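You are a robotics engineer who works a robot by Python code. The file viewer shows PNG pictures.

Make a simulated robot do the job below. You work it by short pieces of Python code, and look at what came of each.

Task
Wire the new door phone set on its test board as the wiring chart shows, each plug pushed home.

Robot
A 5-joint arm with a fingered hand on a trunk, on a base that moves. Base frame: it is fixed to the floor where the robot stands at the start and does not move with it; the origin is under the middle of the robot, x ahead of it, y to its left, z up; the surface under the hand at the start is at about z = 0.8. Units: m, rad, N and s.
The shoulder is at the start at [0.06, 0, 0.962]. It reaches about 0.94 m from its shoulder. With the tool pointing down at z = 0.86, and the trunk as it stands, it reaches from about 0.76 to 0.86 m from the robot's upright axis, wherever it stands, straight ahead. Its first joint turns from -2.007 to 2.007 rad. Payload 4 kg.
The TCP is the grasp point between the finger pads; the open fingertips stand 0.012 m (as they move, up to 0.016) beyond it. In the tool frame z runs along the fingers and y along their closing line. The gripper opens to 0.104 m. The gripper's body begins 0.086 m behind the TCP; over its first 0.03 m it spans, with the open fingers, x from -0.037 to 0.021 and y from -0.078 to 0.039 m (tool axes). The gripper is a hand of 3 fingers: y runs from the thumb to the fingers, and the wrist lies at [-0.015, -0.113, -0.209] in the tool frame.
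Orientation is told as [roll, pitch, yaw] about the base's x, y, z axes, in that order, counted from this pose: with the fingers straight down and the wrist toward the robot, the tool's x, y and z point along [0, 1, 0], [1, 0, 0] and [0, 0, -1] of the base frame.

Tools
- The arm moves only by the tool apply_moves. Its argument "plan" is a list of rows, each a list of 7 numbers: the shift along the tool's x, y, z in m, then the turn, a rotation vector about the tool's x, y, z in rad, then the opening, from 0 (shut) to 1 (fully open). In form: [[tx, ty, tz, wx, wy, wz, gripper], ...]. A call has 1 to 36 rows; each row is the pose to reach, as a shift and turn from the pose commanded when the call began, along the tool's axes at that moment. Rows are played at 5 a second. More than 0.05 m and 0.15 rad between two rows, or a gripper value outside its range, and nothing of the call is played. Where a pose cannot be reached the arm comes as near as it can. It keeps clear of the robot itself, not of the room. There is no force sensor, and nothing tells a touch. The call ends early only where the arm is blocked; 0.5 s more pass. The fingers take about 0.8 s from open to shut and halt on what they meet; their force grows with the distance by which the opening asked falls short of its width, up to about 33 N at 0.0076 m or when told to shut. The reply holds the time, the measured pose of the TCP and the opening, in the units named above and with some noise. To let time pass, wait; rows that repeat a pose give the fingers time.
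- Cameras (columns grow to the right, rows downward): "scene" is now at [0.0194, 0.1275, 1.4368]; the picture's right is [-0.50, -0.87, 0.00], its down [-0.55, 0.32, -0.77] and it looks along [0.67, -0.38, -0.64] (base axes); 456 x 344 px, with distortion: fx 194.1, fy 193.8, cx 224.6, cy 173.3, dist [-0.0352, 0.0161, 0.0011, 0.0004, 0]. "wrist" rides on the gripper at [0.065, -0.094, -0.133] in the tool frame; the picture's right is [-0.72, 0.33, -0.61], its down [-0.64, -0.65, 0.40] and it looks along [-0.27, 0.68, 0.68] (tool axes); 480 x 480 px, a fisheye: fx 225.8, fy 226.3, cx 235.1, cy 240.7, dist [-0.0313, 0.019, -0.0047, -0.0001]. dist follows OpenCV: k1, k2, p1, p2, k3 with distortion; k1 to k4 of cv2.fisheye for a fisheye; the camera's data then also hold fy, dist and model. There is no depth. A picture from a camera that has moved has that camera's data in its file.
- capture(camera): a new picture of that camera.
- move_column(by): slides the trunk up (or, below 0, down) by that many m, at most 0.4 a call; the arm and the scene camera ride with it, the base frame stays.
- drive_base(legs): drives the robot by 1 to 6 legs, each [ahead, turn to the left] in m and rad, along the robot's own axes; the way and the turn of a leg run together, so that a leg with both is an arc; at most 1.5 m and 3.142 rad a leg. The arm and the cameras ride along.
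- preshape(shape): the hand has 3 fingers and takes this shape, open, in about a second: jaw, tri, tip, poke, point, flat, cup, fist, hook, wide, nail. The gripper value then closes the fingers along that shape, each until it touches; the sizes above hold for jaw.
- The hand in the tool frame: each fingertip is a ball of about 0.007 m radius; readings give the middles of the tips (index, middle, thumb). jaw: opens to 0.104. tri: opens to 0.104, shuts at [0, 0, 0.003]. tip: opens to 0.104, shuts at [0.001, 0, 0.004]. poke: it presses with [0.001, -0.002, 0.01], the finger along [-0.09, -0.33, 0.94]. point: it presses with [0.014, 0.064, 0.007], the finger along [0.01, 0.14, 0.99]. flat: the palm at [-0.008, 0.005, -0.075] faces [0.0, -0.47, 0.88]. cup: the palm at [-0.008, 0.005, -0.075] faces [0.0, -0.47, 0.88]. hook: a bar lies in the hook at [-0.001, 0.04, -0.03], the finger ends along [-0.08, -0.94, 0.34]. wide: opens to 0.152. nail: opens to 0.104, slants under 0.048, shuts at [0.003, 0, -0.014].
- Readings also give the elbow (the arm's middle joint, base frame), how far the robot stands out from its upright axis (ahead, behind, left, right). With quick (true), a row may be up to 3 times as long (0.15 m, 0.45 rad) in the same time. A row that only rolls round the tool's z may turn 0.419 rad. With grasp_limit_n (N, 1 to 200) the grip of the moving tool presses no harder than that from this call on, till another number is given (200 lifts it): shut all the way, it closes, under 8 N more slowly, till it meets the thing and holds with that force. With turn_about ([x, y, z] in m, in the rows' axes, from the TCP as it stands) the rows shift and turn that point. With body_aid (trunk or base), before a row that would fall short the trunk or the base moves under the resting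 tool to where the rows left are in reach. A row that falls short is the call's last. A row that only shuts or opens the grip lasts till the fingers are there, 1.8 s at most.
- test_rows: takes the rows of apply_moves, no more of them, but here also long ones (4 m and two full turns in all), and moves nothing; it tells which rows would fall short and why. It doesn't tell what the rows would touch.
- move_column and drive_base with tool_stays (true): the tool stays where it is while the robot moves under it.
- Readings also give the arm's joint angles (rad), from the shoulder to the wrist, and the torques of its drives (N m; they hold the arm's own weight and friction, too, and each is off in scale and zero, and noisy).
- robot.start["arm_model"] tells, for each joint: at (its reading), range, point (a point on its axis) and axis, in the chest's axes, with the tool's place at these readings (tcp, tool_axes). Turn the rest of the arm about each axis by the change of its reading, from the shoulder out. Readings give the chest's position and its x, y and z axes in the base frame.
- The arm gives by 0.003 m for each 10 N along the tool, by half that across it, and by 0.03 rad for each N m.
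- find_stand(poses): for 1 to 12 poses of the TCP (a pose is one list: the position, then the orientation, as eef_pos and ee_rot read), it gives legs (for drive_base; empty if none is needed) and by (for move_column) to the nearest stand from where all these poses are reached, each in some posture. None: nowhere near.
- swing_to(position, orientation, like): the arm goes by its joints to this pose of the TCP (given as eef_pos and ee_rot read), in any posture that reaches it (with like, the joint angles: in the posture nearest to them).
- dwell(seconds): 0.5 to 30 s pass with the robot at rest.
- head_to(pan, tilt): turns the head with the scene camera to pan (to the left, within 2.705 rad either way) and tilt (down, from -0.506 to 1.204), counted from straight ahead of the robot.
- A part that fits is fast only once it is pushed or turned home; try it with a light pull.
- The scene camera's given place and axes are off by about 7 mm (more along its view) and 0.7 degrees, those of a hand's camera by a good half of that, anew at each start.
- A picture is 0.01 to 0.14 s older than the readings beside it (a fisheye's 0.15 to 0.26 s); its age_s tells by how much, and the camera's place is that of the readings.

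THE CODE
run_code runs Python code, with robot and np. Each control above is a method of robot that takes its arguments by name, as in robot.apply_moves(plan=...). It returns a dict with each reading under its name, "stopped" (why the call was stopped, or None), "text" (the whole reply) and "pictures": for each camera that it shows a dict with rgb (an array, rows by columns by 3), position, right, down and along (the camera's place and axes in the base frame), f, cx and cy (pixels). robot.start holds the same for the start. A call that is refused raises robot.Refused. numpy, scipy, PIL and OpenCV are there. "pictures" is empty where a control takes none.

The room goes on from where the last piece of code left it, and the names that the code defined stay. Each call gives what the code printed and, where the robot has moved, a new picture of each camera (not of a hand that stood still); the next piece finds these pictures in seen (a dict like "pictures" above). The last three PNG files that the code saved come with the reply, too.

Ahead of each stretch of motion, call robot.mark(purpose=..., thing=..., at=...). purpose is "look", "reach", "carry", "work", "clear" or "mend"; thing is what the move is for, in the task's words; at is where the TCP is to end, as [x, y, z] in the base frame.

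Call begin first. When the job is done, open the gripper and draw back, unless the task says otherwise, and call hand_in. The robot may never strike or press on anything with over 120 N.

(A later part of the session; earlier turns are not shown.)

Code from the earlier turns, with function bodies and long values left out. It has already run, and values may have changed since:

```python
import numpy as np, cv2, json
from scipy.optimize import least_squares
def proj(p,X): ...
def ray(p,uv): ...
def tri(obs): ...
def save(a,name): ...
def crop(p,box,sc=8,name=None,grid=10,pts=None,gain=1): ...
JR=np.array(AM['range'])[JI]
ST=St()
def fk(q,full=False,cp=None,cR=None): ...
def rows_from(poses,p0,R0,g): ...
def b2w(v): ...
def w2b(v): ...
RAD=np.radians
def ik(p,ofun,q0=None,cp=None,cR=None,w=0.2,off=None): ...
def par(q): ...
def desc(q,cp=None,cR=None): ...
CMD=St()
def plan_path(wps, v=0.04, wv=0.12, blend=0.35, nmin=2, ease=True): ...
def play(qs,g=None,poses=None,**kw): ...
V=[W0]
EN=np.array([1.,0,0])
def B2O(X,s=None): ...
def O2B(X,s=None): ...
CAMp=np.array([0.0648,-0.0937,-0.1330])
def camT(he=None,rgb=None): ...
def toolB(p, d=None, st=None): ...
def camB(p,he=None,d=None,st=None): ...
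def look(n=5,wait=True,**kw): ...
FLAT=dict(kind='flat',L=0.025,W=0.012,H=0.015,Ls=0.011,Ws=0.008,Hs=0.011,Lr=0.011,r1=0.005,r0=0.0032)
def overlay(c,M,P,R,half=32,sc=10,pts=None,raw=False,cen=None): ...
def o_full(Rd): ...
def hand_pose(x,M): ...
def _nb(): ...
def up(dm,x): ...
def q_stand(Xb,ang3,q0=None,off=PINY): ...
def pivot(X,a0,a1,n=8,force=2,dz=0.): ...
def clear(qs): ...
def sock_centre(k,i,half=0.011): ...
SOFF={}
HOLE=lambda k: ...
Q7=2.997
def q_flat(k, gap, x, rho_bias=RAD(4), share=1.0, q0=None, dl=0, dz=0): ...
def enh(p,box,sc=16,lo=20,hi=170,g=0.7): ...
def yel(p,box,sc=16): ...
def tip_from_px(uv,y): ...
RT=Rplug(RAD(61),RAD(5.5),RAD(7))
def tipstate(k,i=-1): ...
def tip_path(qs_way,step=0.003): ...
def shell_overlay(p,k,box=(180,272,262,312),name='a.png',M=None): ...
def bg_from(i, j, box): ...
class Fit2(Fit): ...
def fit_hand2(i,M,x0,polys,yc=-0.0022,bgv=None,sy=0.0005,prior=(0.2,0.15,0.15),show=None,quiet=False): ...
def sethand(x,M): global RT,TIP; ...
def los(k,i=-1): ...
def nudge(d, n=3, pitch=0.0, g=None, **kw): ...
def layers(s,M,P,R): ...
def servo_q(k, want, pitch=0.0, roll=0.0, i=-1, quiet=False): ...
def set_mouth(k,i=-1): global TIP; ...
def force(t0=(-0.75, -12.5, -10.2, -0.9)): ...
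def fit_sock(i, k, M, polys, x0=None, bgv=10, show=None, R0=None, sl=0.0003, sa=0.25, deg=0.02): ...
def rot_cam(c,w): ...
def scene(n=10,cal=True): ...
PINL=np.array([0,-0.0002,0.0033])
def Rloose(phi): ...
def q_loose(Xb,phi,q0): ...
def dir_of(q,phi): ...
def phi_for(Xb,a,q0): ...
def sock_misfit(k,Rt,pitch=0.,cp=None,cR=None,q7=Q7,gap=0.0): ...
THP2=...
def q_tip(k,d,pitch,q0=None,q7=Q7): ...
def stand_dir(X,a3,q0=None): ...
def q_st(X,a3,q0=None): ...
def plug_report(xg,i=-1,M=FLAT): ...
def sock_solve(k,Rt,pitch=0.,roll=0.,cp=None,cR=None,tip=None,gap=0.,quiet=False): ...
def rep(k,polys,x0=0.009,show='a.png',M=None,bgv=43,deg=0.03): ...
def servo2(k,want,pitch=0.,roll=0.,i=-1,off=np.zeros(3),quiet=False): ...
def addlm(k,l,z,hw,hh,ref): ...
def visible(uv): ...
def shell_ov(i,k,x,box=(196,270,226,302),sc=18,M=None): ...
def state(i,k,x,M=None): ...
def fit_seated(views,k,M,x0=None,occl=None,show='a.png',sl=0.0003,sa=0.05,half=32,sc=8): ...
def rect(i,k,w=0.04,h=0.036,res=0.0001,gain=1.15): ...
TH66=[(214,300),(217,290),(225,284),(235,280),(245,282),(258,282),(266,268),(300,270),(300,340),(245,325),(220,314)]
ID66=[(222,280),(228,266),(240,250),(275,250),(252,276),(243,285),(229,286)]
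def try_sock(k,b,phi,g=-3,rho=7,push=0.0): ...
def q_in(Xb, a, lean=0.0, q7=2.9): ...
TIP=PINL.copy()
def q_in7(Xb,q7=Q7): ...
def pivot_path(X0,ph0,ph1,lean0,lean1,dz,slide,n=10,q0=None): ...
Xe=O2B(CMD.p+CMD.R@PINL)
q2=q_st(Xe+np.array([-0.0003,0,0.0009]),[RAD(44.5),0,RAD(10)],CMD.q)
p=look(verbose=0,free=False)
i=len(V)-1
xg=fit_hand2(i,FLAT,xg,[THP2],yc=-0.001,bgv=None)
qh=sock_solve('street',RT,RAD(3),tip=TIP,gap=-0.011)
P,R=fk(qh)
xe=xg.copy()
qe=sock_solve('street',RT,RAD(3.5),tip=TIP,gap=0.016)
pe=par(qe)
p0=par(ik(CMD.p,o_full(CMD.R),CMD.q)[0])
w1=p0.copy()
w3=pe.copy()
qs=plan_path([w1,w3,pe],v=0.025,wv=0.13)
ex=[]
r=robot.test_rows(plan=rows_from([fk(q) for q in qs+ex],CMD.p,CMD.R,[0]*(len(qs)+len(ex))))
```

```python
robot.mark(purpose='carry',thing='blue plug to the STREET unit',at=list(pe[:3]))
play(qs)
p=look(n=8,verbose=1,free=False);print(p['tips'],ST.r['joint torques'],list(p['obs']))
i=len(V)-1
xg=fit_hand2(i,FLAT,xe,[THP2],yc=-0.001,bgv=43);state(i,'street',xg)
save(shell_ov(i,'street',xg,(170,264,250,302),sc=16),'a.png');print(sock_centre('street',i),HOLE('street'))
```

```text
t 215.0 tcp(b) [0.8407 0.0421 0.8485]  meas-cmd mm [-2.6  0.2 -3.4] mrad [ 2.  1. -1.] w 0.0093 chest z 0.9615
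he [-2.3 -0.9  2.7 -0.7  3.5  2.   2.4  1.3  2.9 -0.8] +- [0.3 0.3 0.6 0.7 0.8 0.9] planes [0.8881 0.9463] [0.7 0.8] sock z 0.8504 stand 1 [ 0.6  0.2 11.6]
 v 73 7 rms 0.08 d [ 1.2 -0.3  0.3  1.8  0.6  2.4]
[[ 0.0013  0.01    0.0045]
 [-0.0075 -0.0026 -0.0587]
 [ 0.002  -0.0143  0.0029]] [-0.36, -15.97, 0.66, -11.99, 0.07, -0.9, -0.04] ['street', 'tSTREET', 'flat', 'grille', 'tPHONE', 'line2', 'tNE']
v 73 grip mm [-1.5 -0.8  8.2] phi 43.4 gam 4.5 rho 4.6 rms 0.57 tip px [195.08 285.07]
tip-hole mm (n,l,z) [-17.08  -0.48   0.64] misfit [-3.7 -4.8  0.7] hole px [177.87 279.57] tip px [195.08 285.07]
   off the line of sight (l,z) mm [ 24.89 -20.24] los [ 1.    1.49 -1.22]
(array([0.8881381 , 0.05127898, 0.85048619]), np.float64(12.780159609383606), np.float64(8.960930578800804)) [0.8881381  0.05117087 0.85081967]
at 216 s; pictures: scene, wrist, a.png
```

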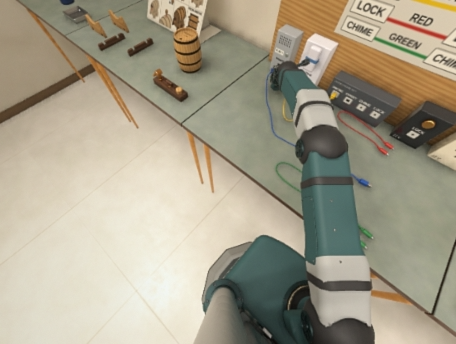

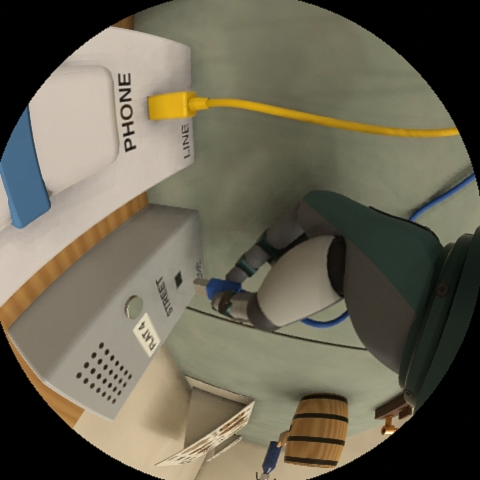

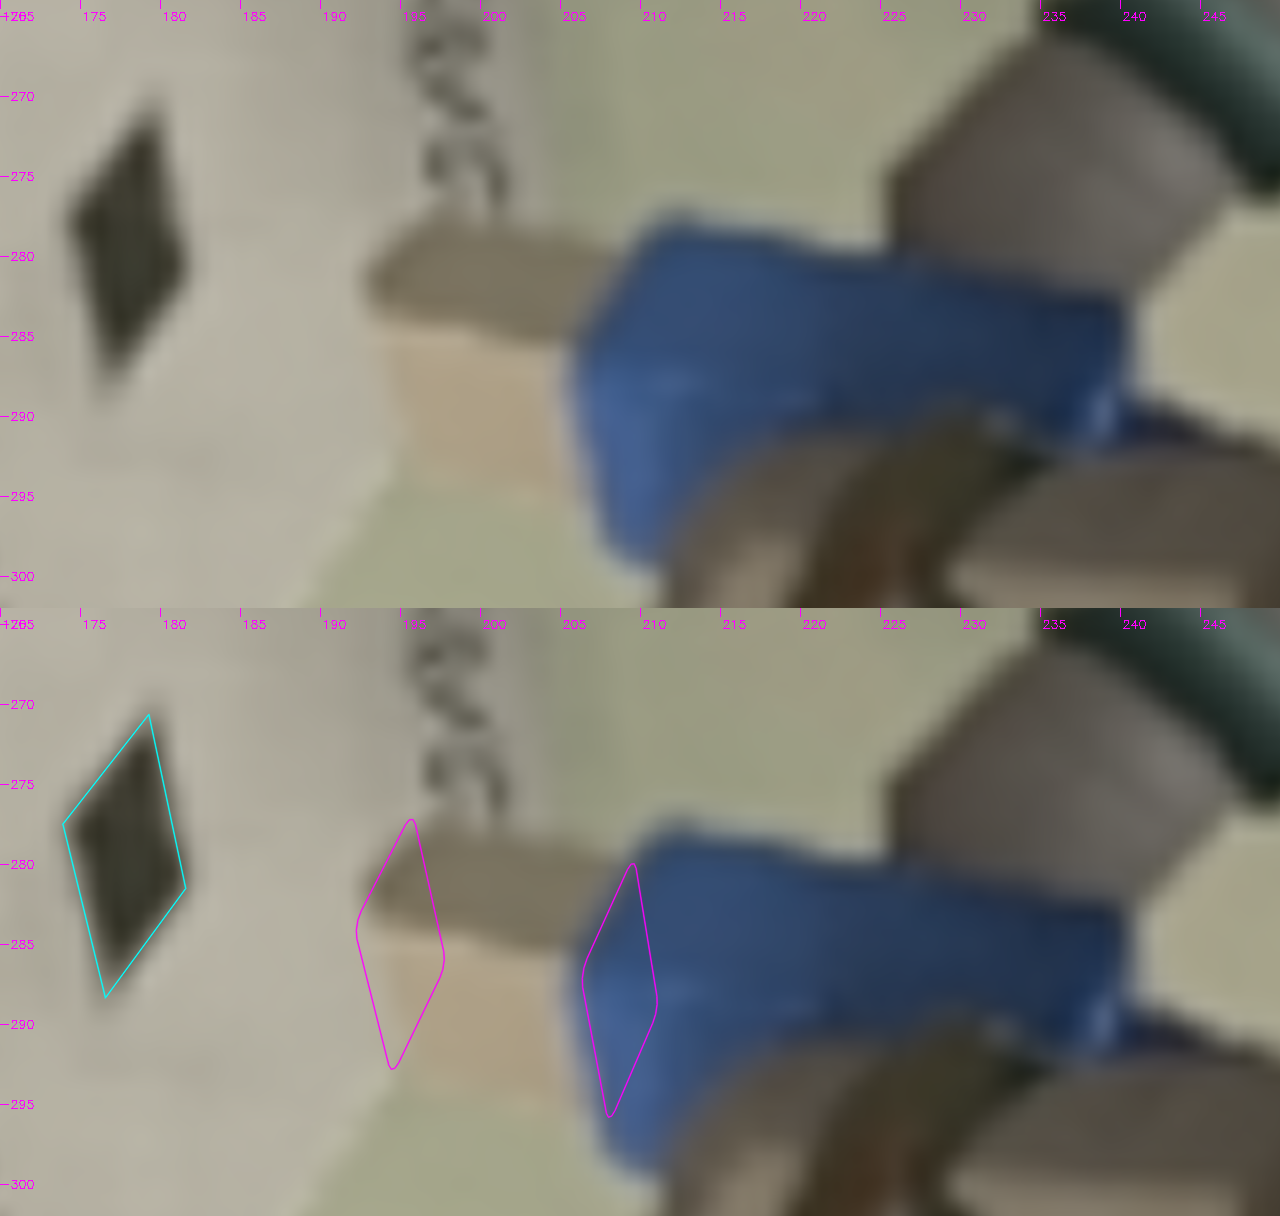

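```python
def shift_px(x,du,dv,M=None):
    # move the in-hand pose so that the tip's pixel changes by (du,dv)
    M=M or FLAT;c=camT();_,Pt,Rt=hand_pose(x,M);t=Pt+Rt[:,0]*M['Ls'];r=np.linalg.norm(t-c['position'])
    y=x.copy();y[:3]+=c['position']+ray(c,proj(c,t)[0]+[du,dv])[0]*r-t;return y
SOFF['street']=SOFF['street']+np.array([0,0.0001,-0.0002])
x0=xg.copy();x0[3:]=RAD(np.array([44,4.8,8]))
xg=fit_hand2(73,FLAT,x0,[THP2],yc=-0.0022,sy=0.0001,bgv=43,prior=(0.03,0.03,0.015))
xm=shift_px(xg,0.2,0.5);d,L=state(73,'street',xm)
save(shell_ov(73,'street',xm,(170,264,250,302),sc=16),'b.png')
robot.mark(purpose='work',thing='blue plug into the STREET unit',at=list(ST.p+b2w([0.028,0,0])))
Lx=np.array([1,1.7,-1.4])
q1=servo_q('street',np.array([-0.007,-0.004,0.0035]),RAD(4.5),0);q2=servo_q('street',-0.0022*Lx,RAD(4.5),0)
play(tip_path([q1,q2],0.0035))
p=look(n=8,verbose=1,free=False);i=len(V)-1
d,L=state(i,'street',xm);save(shell_ov(i,'street',xm,(183,268,243,302),sc=18),'a.png')
```

```text
v 73 grip mm [-0.7 -2.2  6.2] phi 44.0 gam 4.3 rho 7.7 rms 0.58 tip px [194.93 285.3 ]
tip-hole mm (n,l,z) [-18.16  -1.79   2.56] misfit [-0.6 -4.5  1.4] hole px [178.01 279.5 ] tip px [195.13 285.8 ]
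   off the line of sight (l,z) mm [ 25.19 -19.68] los [ 1.    1.49 -1.22]
q [-0.733  1.233  0.592  0.492  2.997] misfit [-0.6 -4.5  0.9] e 0.0000
q [-0.73   1.267  0.527  0.522  2.997] misfit [-0.6 -4.5  0.7] e 0.0000
t 217.1 tcp(b) [0.8581 0.0414 0.8523]  meas-cmd mm [-1.   1.2 -0.1] mrad [-0. -0.  3.] w 0.0095 chest z 0.9615
he [-2.4 -0.9  2.7 -0.8  3.4  2.   2.5  1.2  3.  -0.8] +- [0.3 0.2 0.6 0.7 0.8 0.9] planes [0.8882 0.9463] [0.7 0.8] sock z 0.8504 stand 1 [ 0.6  0.2 11.6]
 v 74 6 rms 0.18 d [ 0.7  0.1 -1.  -0.1  2.5 -0.4]
tip-hole mm (n,l,z) [-1.69 -2.7   4.69] misfit [-0.9 -4.3  0.8] hole px [196.26 283.79] tip px [195.14 285.79]
   off the line of sight (l,z) mm [0.32 2.12] los [ 1.    1.79 -1.52]
at 218 s; pictures: scene, wrist, b.png, a.png
```

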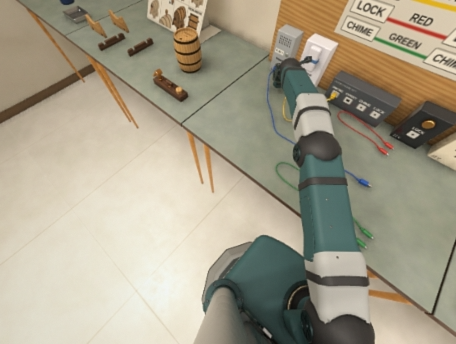

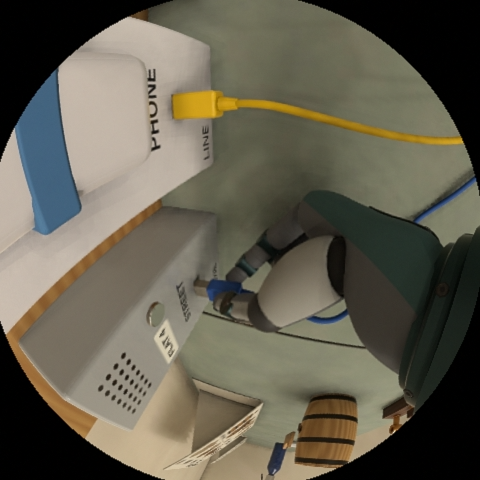

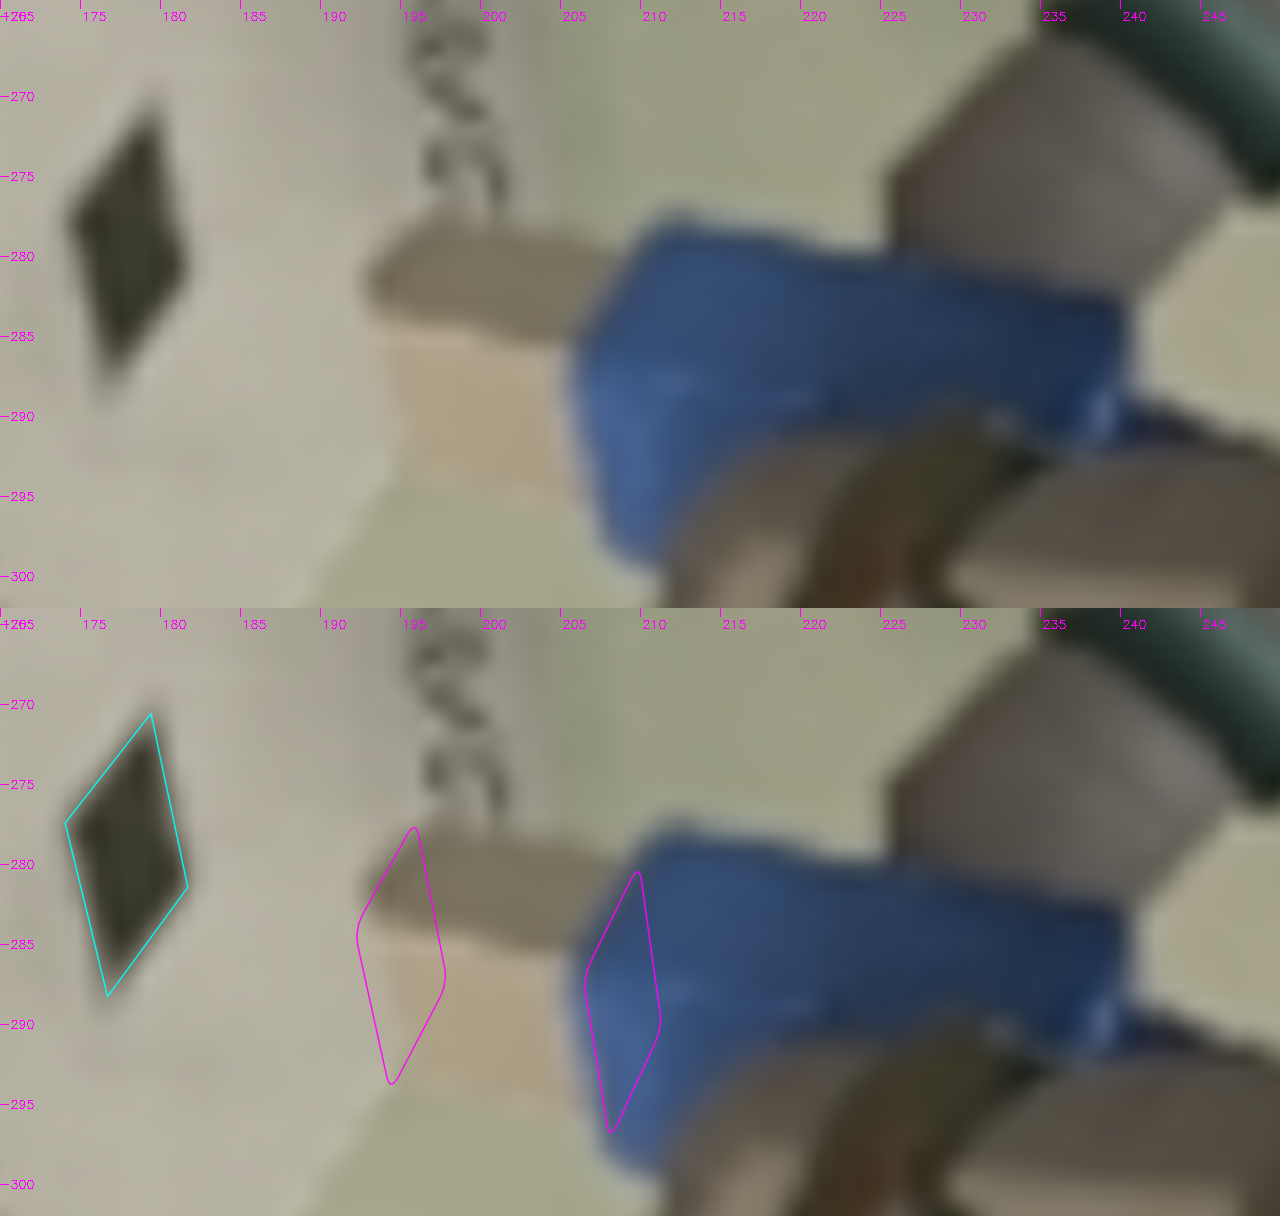

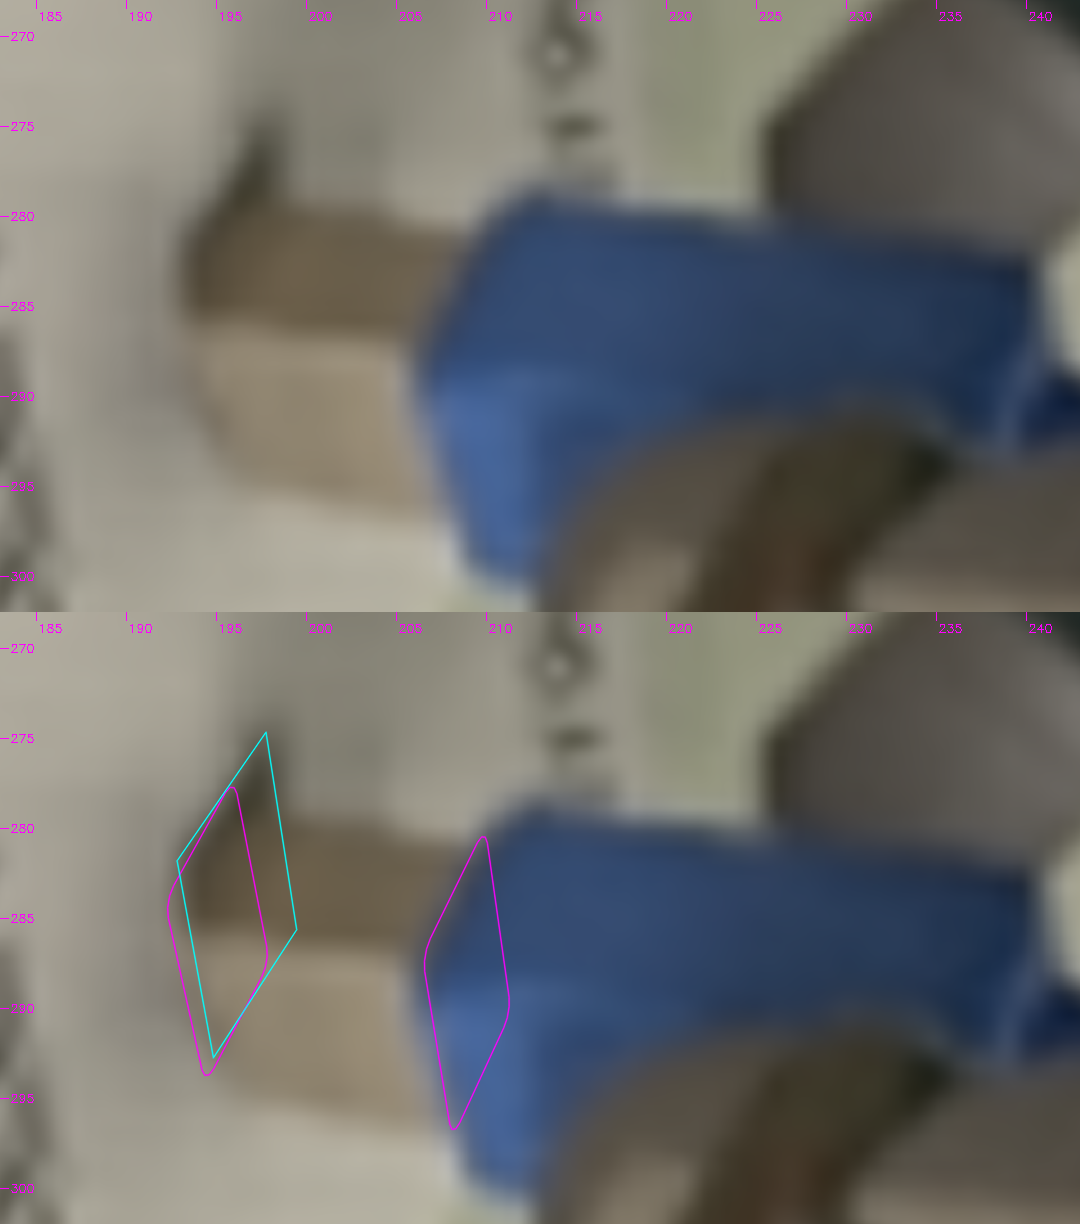

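```python
print(ST.r['joint torques'],V[-1]['tips'])
xg2=fit_hand2(74,FLAT,xg,[THP2],yc=-0.0022,sy=0.0001,bgv=73,prior=(0.03,0.05,0.03))
xm=shift_px(xg2,0.3,0.5);d,L=state(74,'street',xm)
nudge([[-0.0001,-0.0009,-0.0012],[0.0002,-0.0013,-0.0028]])
p=look(n=8,verbose=1,free=False);i=len(V)-1;print(ST.r['joint torques'])
d,L=state(i,'street',xm);save(shell_ov(i,'street',xm,(183,268,243,302),sc=18),'a.png')
```

```text
[-0.54, -16.38, -0.02, -12.05, 0.08, -0.89, 0.06] [[ 0.0013  0.01    0.0045]
 [-0.0075 -0.0026 -0.0587]
 [ 0.0008 -0.0132  0.0028]]
v 74 grip mm [-1.4 -2.2  5.9] phi 47.5 gam 5.0 rho 5.6 rms 0.51 tip px [196.02 287.2 ]
tip-hole mm (n,l,z) [-2.52 -0.81  4.71] misfit [-2.9 -4.6  4.3] hole px [196.26 283.79] tip px [196.32 287.7 ]
   off the line of sight (l,z) mm [3.71 0.88] los [ 1.    1.79 -1.52]
t 218.5 tcp(b) [0.8586 0.0403 0.8493]  meas-cmd mm [-0.7  1.4 -0.3] mrad [-1. -1.  3.] w 0.0095 chest z 0.9615
he [-2.4 -0.9  2.7 -0.8  3.4  2.   2.5  1.1  3.2 -0.8] +- [0.3 0.2 0.6 0.7 0.7 0.9] planes [0.8882 0.9464] [0.7 0.8] sock z 0.8504 stand 1 [ 0.7  0.2 11.5]
 v 75 6 rms 0.11 d [ 0.6 -0.6 -0.2 -0.7  0.7  1.4]
[-1.02, -16.0, 0.07, -12.2, 0.15, -0.88, 0.02]
tip-hole mm (n,l,z) [-2.   -2.02  2.37] misfit [-2.9 -4.7  4.3] hole px [195.77 286.83] tip px [196.35 287.69]
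   off the line of sight (l,z) mm [ 1.61 -0.62] los [ 1.    1.81 -1.49]
at 219 s; pictures: scene, wrist, a.png
```

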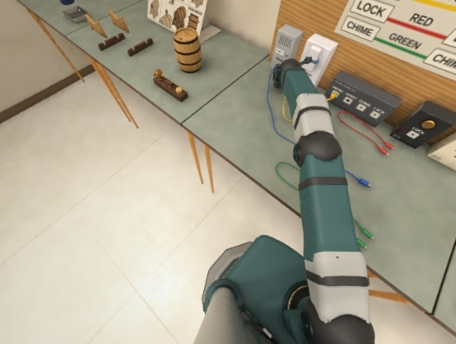

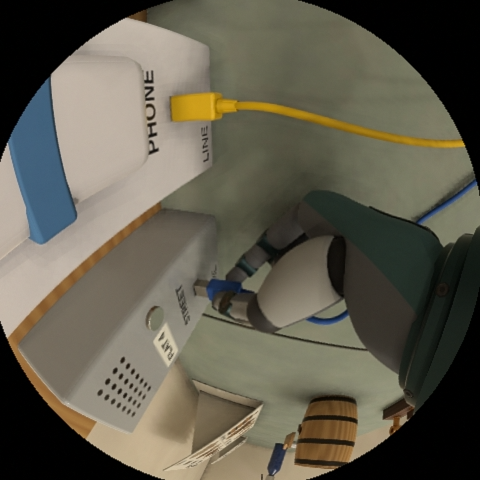

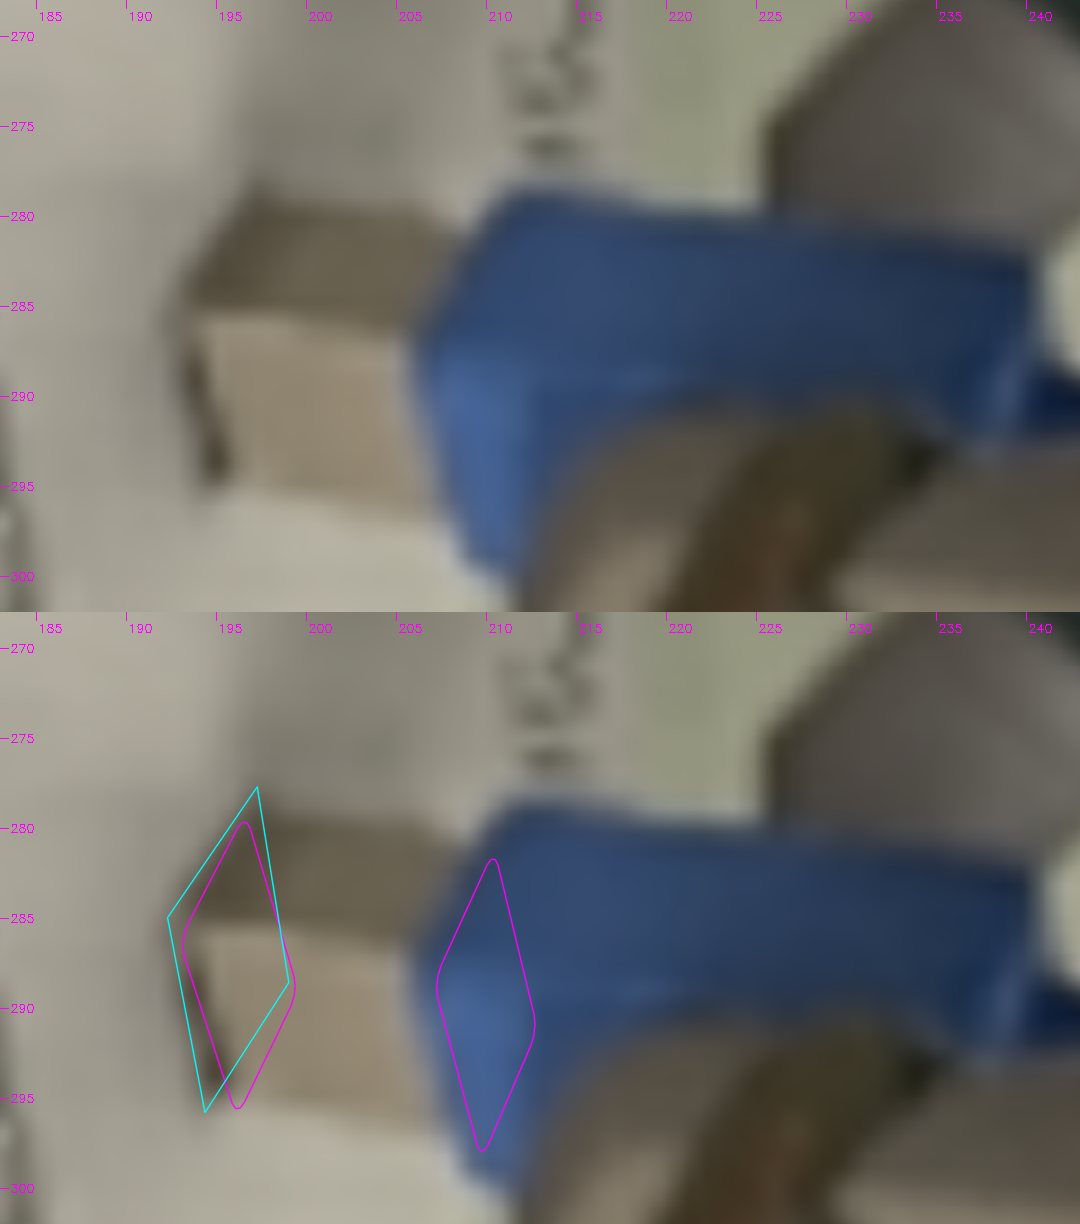

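```python
T0=(-0.6,-16.0,-12.0,-0.89)
nudge([[0.001,0.0005,-0.0004],[0.0022,0.0006,-0.0005]])
p=look(n=8,verbose=1,free=False);i=len(V)-1;print(force(T0),p['tips'][[0,2]].ravel())
xm=shift_px(xg2,0.0,-0.2)
d,L=state(i,'street',xm);save(shell_ov(i,'street',xm,(183,268,243,302),sc=18),'a.png')
```

```text
t 219.7 tcp(b) [0.86   0.0398 0.8486]  meas-cmd mm [-1.5  0.3 -0.5] mrad [ 0. -1.  6.] w 0.0097 chest z 0.9615
he [-2.4 -0.9  2.7 -0.9  3.3  2.1  2.4  1.   3.3 -0.7] +- [0.3 0.2 0.6 0.7 0.7 0.8] planes [0.8883 0.9465] [0.7 0.8] sock z 0.8504 stand 1 [ 0.7  0.2 11.6]
 v 76 6 rms 0.15 d [-0.3 -0.3 -0.2 -3.3  1.9  1. ]
[ 0.3  0.5 -0.3] [ 0.0013  0.01    0.0045  0.002  -0.0128  0.0016]
tip-hole mm (n,l,z) [-0.28 -2.31  1.71] misfit [-3.1 -4.6  4.1] hole px [197.04 287.48] tip px [196.08 287.  ]
   off the line of sight (l,z) mm [-1.8   1.29] los [ 1.    1.83 -1.52]
at 220 s; pictures: scene, wrist, a.png
```

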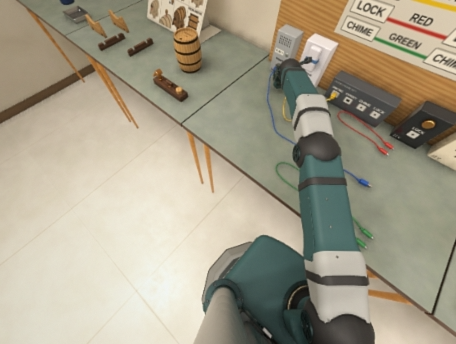

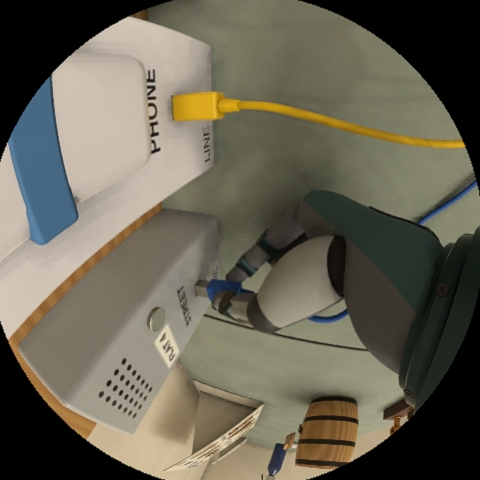

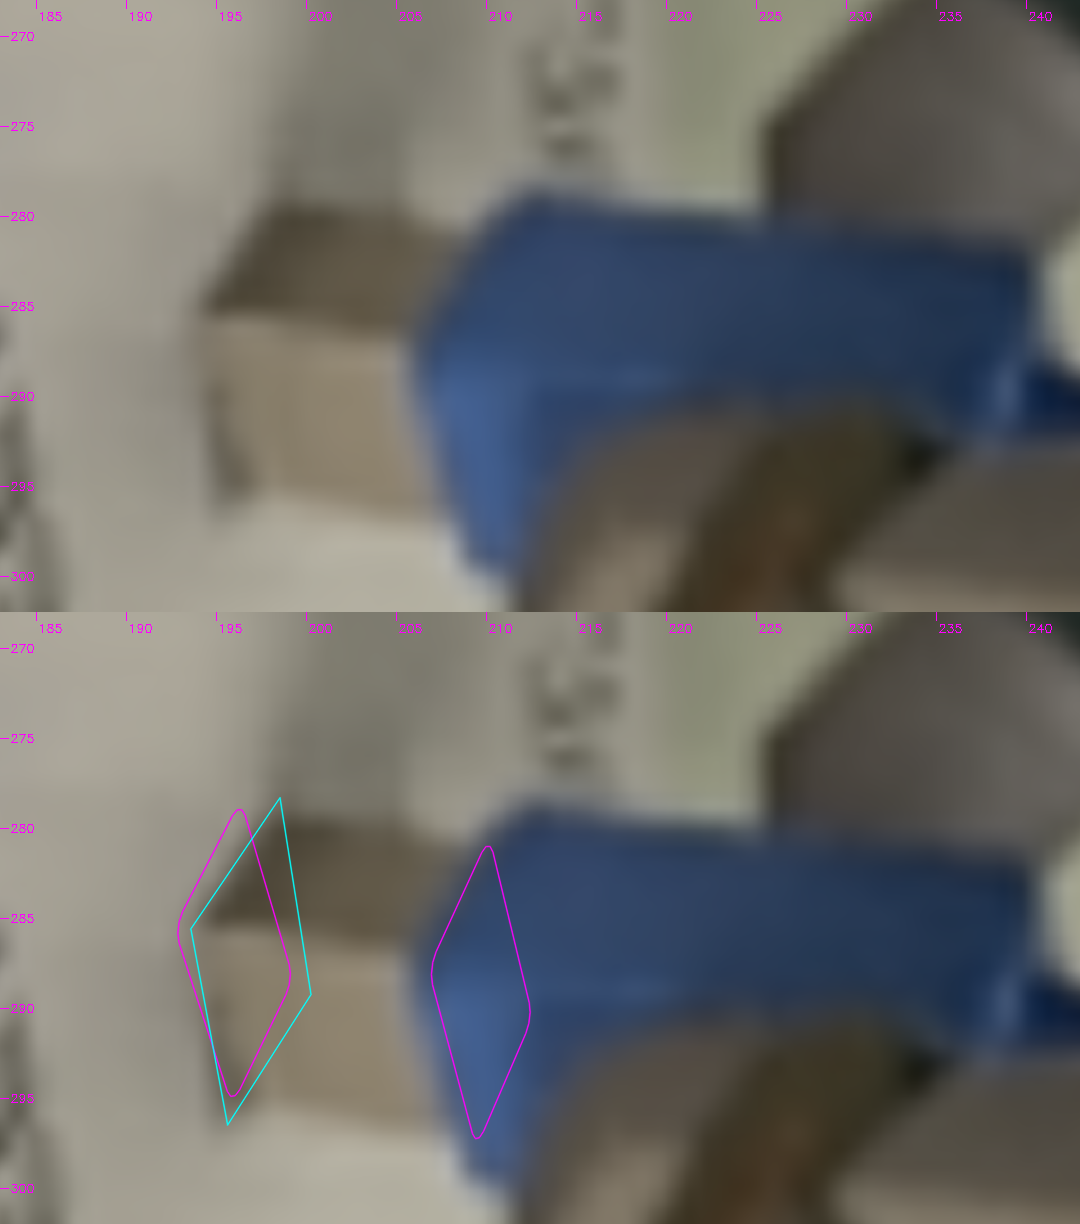

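```python
def ik(p,ofun,q0=None,cp=None,cR=None,w=0.2,off=None):
    q0=ST.q if q0 is None else np.asarray(q0,float)
    lo=JR[:,0]+0.01;hi=JR[:,1]-0.01;lo[2]=0.25
    def res(q):
        P,R=fk(q,cp=cp,cR=cR)
        if off is not None: P=P+R@off
        return np.r_[P-p,w*np.asarray(ofun(R,q))]
    s=least_squares(res,np.clip(q0,lo+1e-4,hi-1e-4),bounds=(lo,hi),xtol=1e-12,ftol=1e-12)
    return s.x,np.abs(s.fun).max()
nudge([[0.0015,0.0001,0],[0.003,0.0,0.0002],[0.005,-0.0003,0.0004],[0.007,-0.0008,0.0006]]);print(ST.q)
x=rep('street',[THP2],0.006,bgv=73,deg=0.02)
```

```text
t 221.5 tcp(b) [0.8658 0.0397 0.8483]  meas-cmd mm [-2.7  0.9 -1.4] mrad [-4.  0.  4.] w 0.0103 chest z 0.9615
[-0.726  1.335  0.407  0.578  2.997]
pinch-hole [-22.1  -7.7  -2.3] cmd-meas [ 2.8 -1.   1.6] F [5.2 1.9 1.1]
v 77 depth 4.6 off l,z [-0.  -0.6] roll,pitch(+down),yaw [-2.8 -7.3  6.8] rms 0.54 pinch in plug [-14.5   2.1   4.7] pinch-hole [-21.3  -7.2  -1. ]
at 222 s; pictures: scene, wrist, a.png
```

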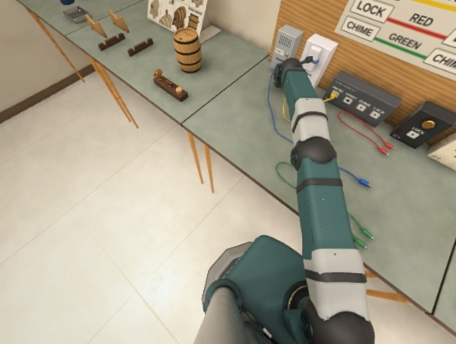

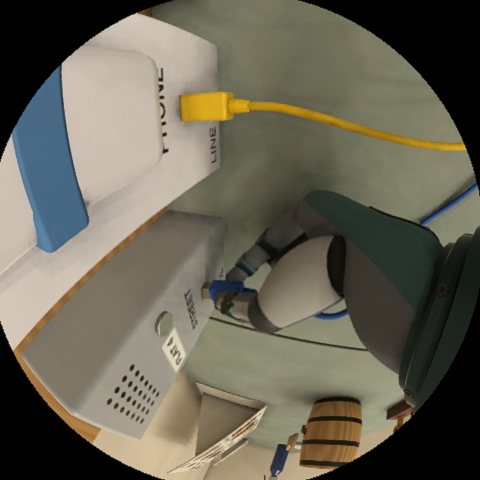

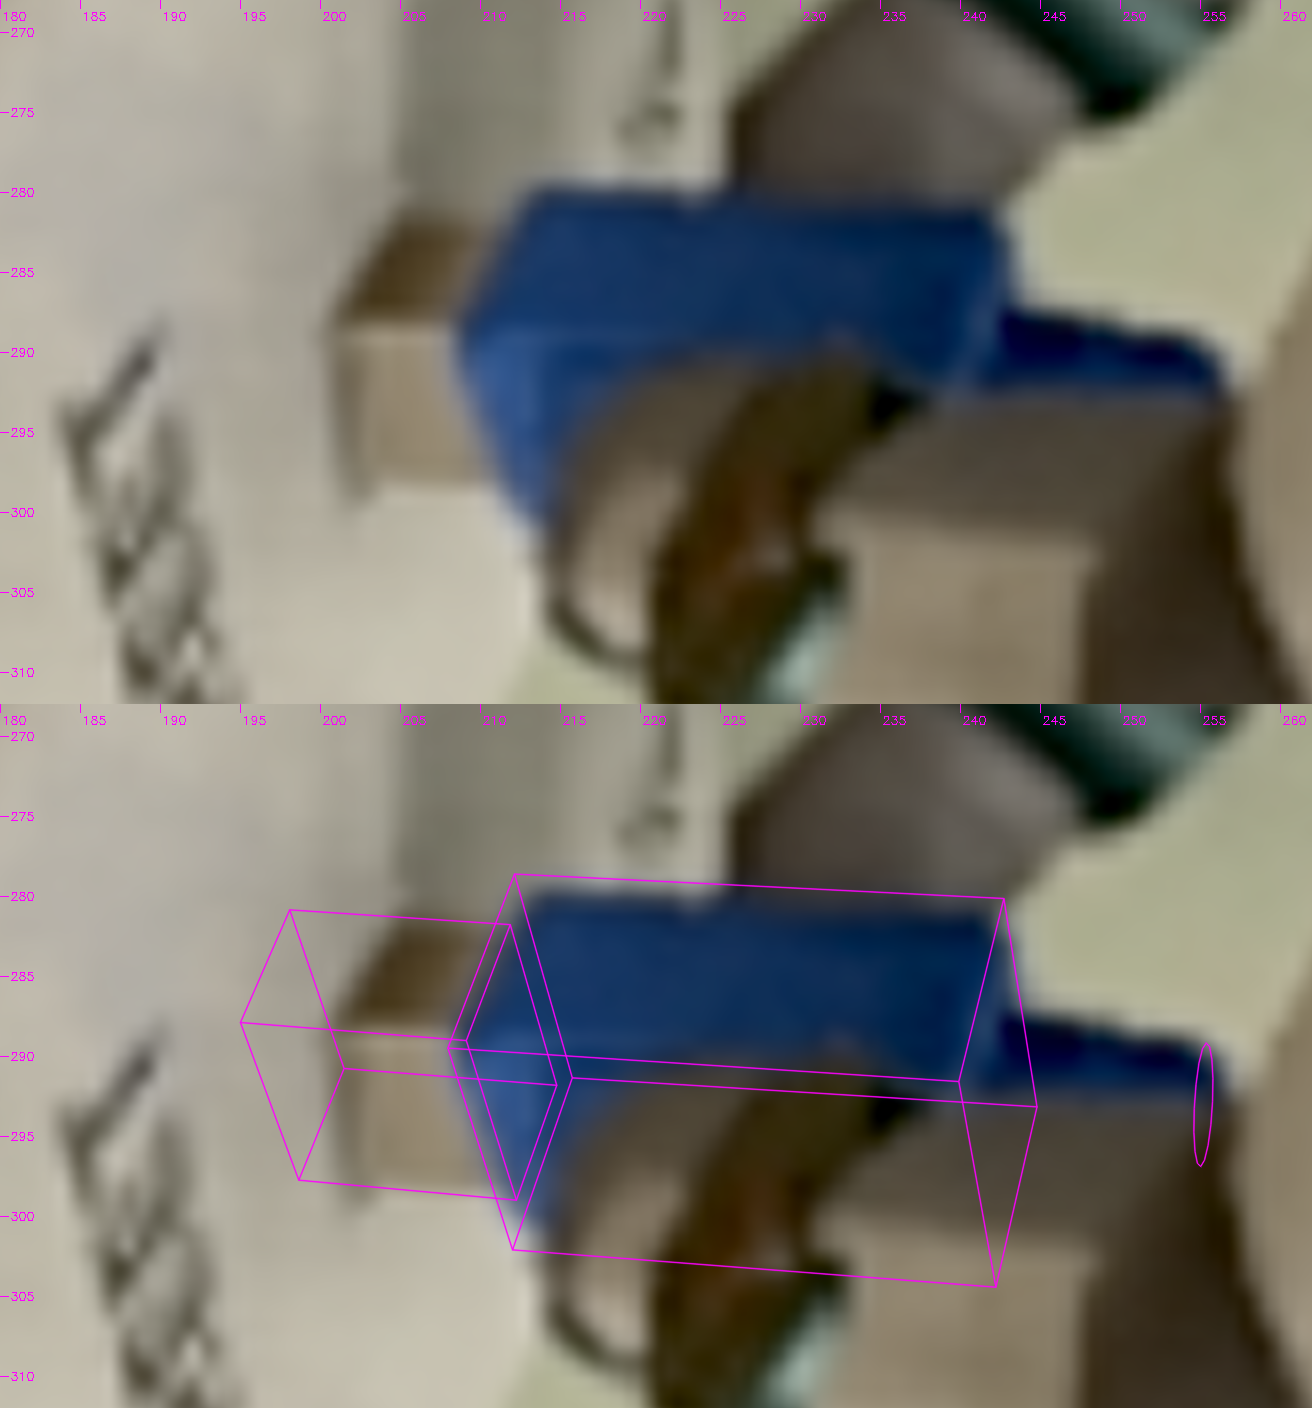

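```python
TIP=PINL.copy()
nudge([0.0022,0.0022,0.0025],3,pitch=RAD(2.5));print(ST.q)
x=rep('street',[THP2],0.006,bgv=73,deg=0.02);clear([ST.q])
```

```text
t 223.0 tcp(b) [0.867  0.0405 0.8497]  meas-cmd mm [-3.6 -0.4 -2.4] mrad [-2.  2.  2.] w 0.0109 chest z 0.9615
[-0.726  1.295  0.513  0.457  2.997]
pinch-hole [-20.2  -5.3  -1. ] cmd-meas [3.5 0.3 2. ] F [6.3 1.5 2.4]
v 78 depth 6.8 off l,z [-0.1 -0.3] roll,pitch(+down),yaw [-2.1 -3.8  3.3] rms 0.60 pinch in plug [-14.5   1.9   3.7] pinch-hole [-19.5  -4.9   0.4]
over bench mm [8.] to face mm [15.]
at 223 s; pictures: scene, wrist, a.png
```

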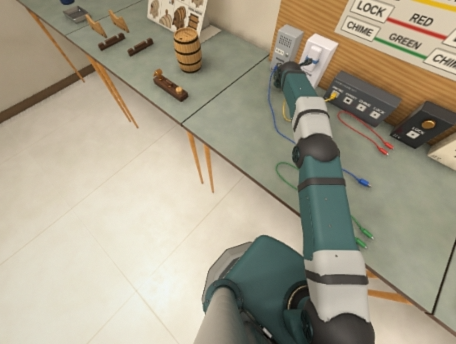

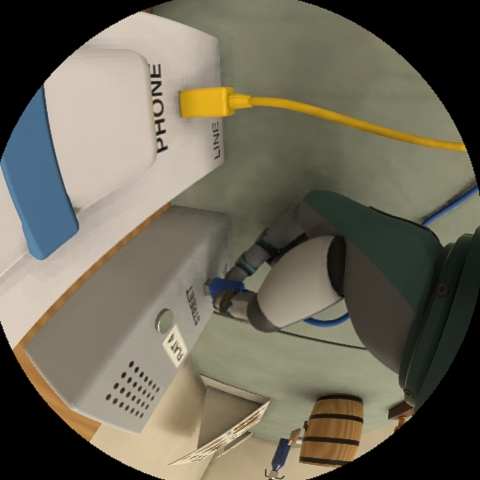

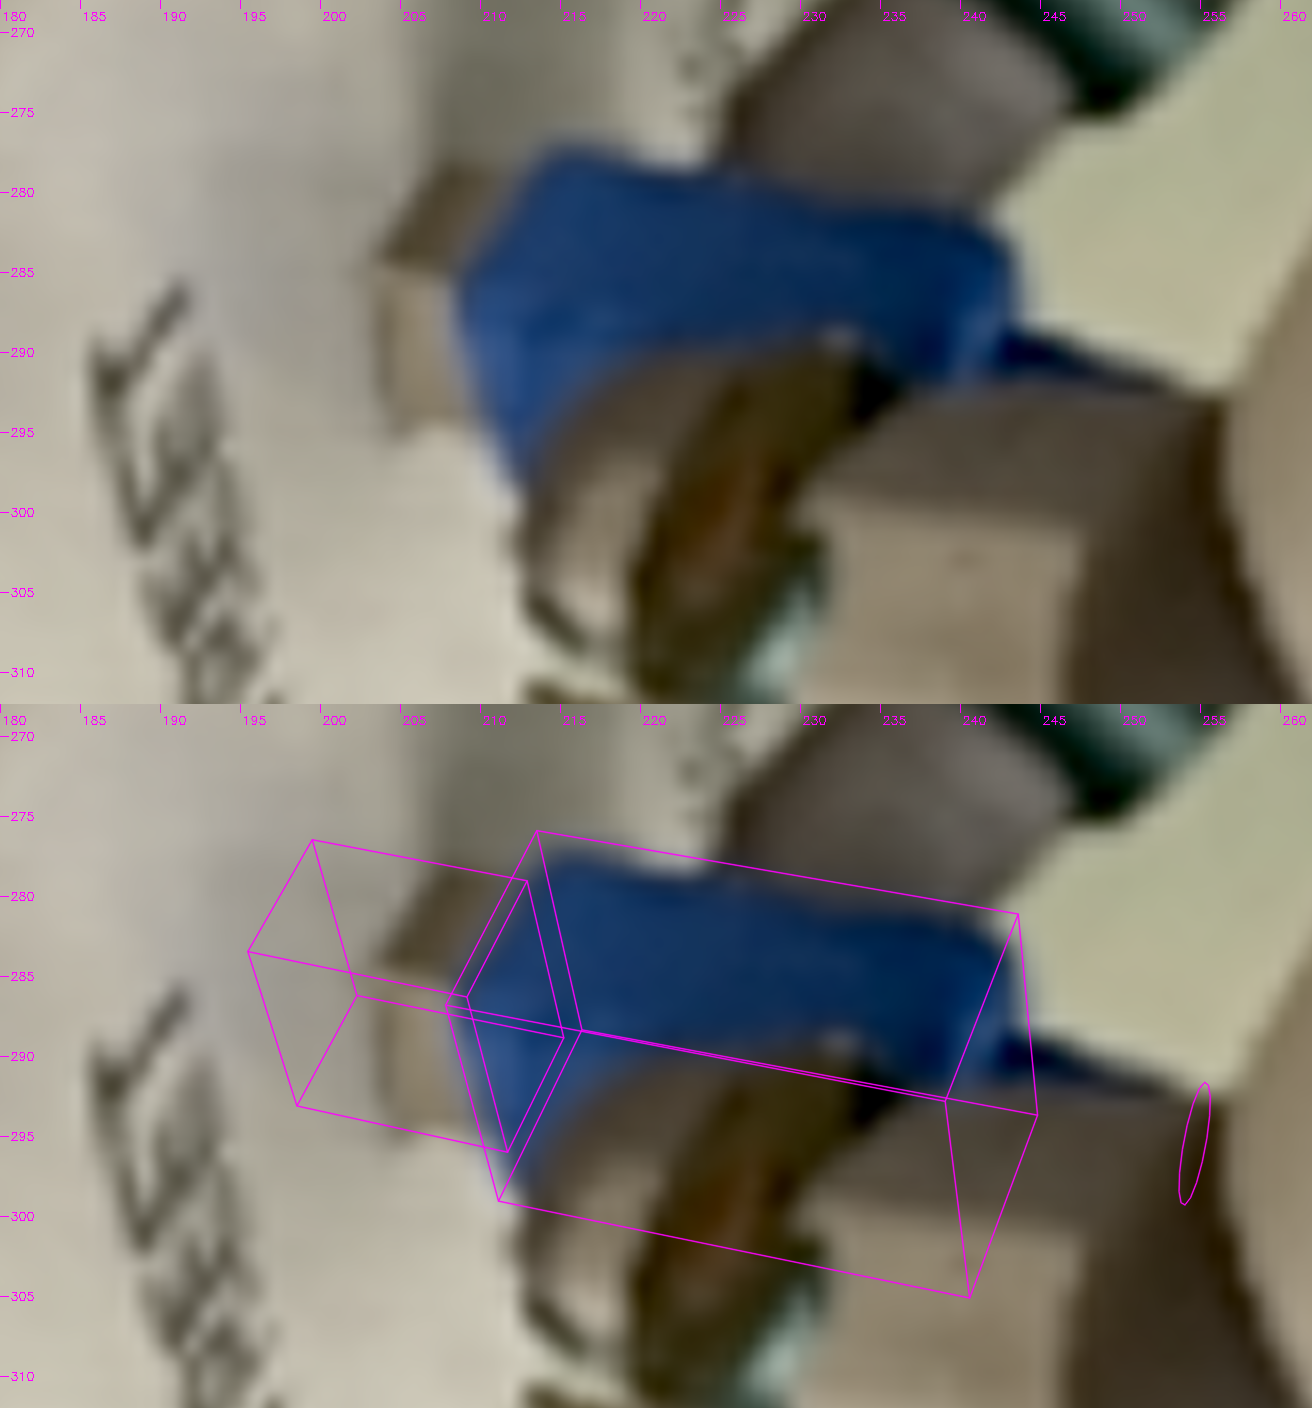

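```python
tp,tR=toolB(V[-1]);cur=tp+tR@PINL-HOLE('street');m=w2b(V[-1]['tp']-V[-1]['cp']);m=np.array([-0.003,-0.0002,-0.001])
nudge([m*0.6,m,m,m],g=[0,0,0.17,0.17])
want=np.array([-0.0372,-0.0005,-0.0012]);dl=want-cur;print(dl)
nudge([dl*0.3,dl*0.7,dl])
nudge([[0,0,0]],g=[0],grasp_limit_n=20)
x=rep('street',[TH66,ID66],0.0065,bgv=73,deg=0.01);print(V[-1]['tips'],ST.q)
```

```text
t 225.1 tcp(b) [0.866  0.0427 0.8499]  meas-cmd mm [-1.7  1.9 -1.2] mrad [ 1. -0.  4.] w 0.0185 chest z 0.9615
[-0.01695631  0.00476571 -0.00016595]
t 226.0 tcp(b) [0.8501 0.0455 0.8504]  meas-cmd mm [-0.7 -0.3 -0.5] mrad [ 2. -2.  1.] w 0.0185 chest z 0.9615
t 227.3 tcp(b) [0.85   0.046  0.8499]  meas-cmd mm [-0.8  0.3 -1. ] mrad [ 2. -1.  3.] w 0.0009 chest z 0.9615
pinch-hole [-39.3  -1.3  -1. ] cmd-meas [ 1.5 -1.4  1. ] F [ 0.6 -0.1 -0.2]
v 79 depth 6.7 off l,z [-0.  -0.6] roll,pitch(+down),yaw [-1.8 -3.9  3.1] rms 0.47 pinch in plug [-33.1   3.6  -1.2] pinch-hole [-38.6  -0.9   0.4]
[[ 0.001   0.0087  0.0041]
 [-0.0093 -0.0033 -0.0503]
 [-0.0001 -0.0061  0.0018]] [-0.745  1.201  0.696  0.363  2.997]
at 228 s; pictures: scene, wrist, a.png
```

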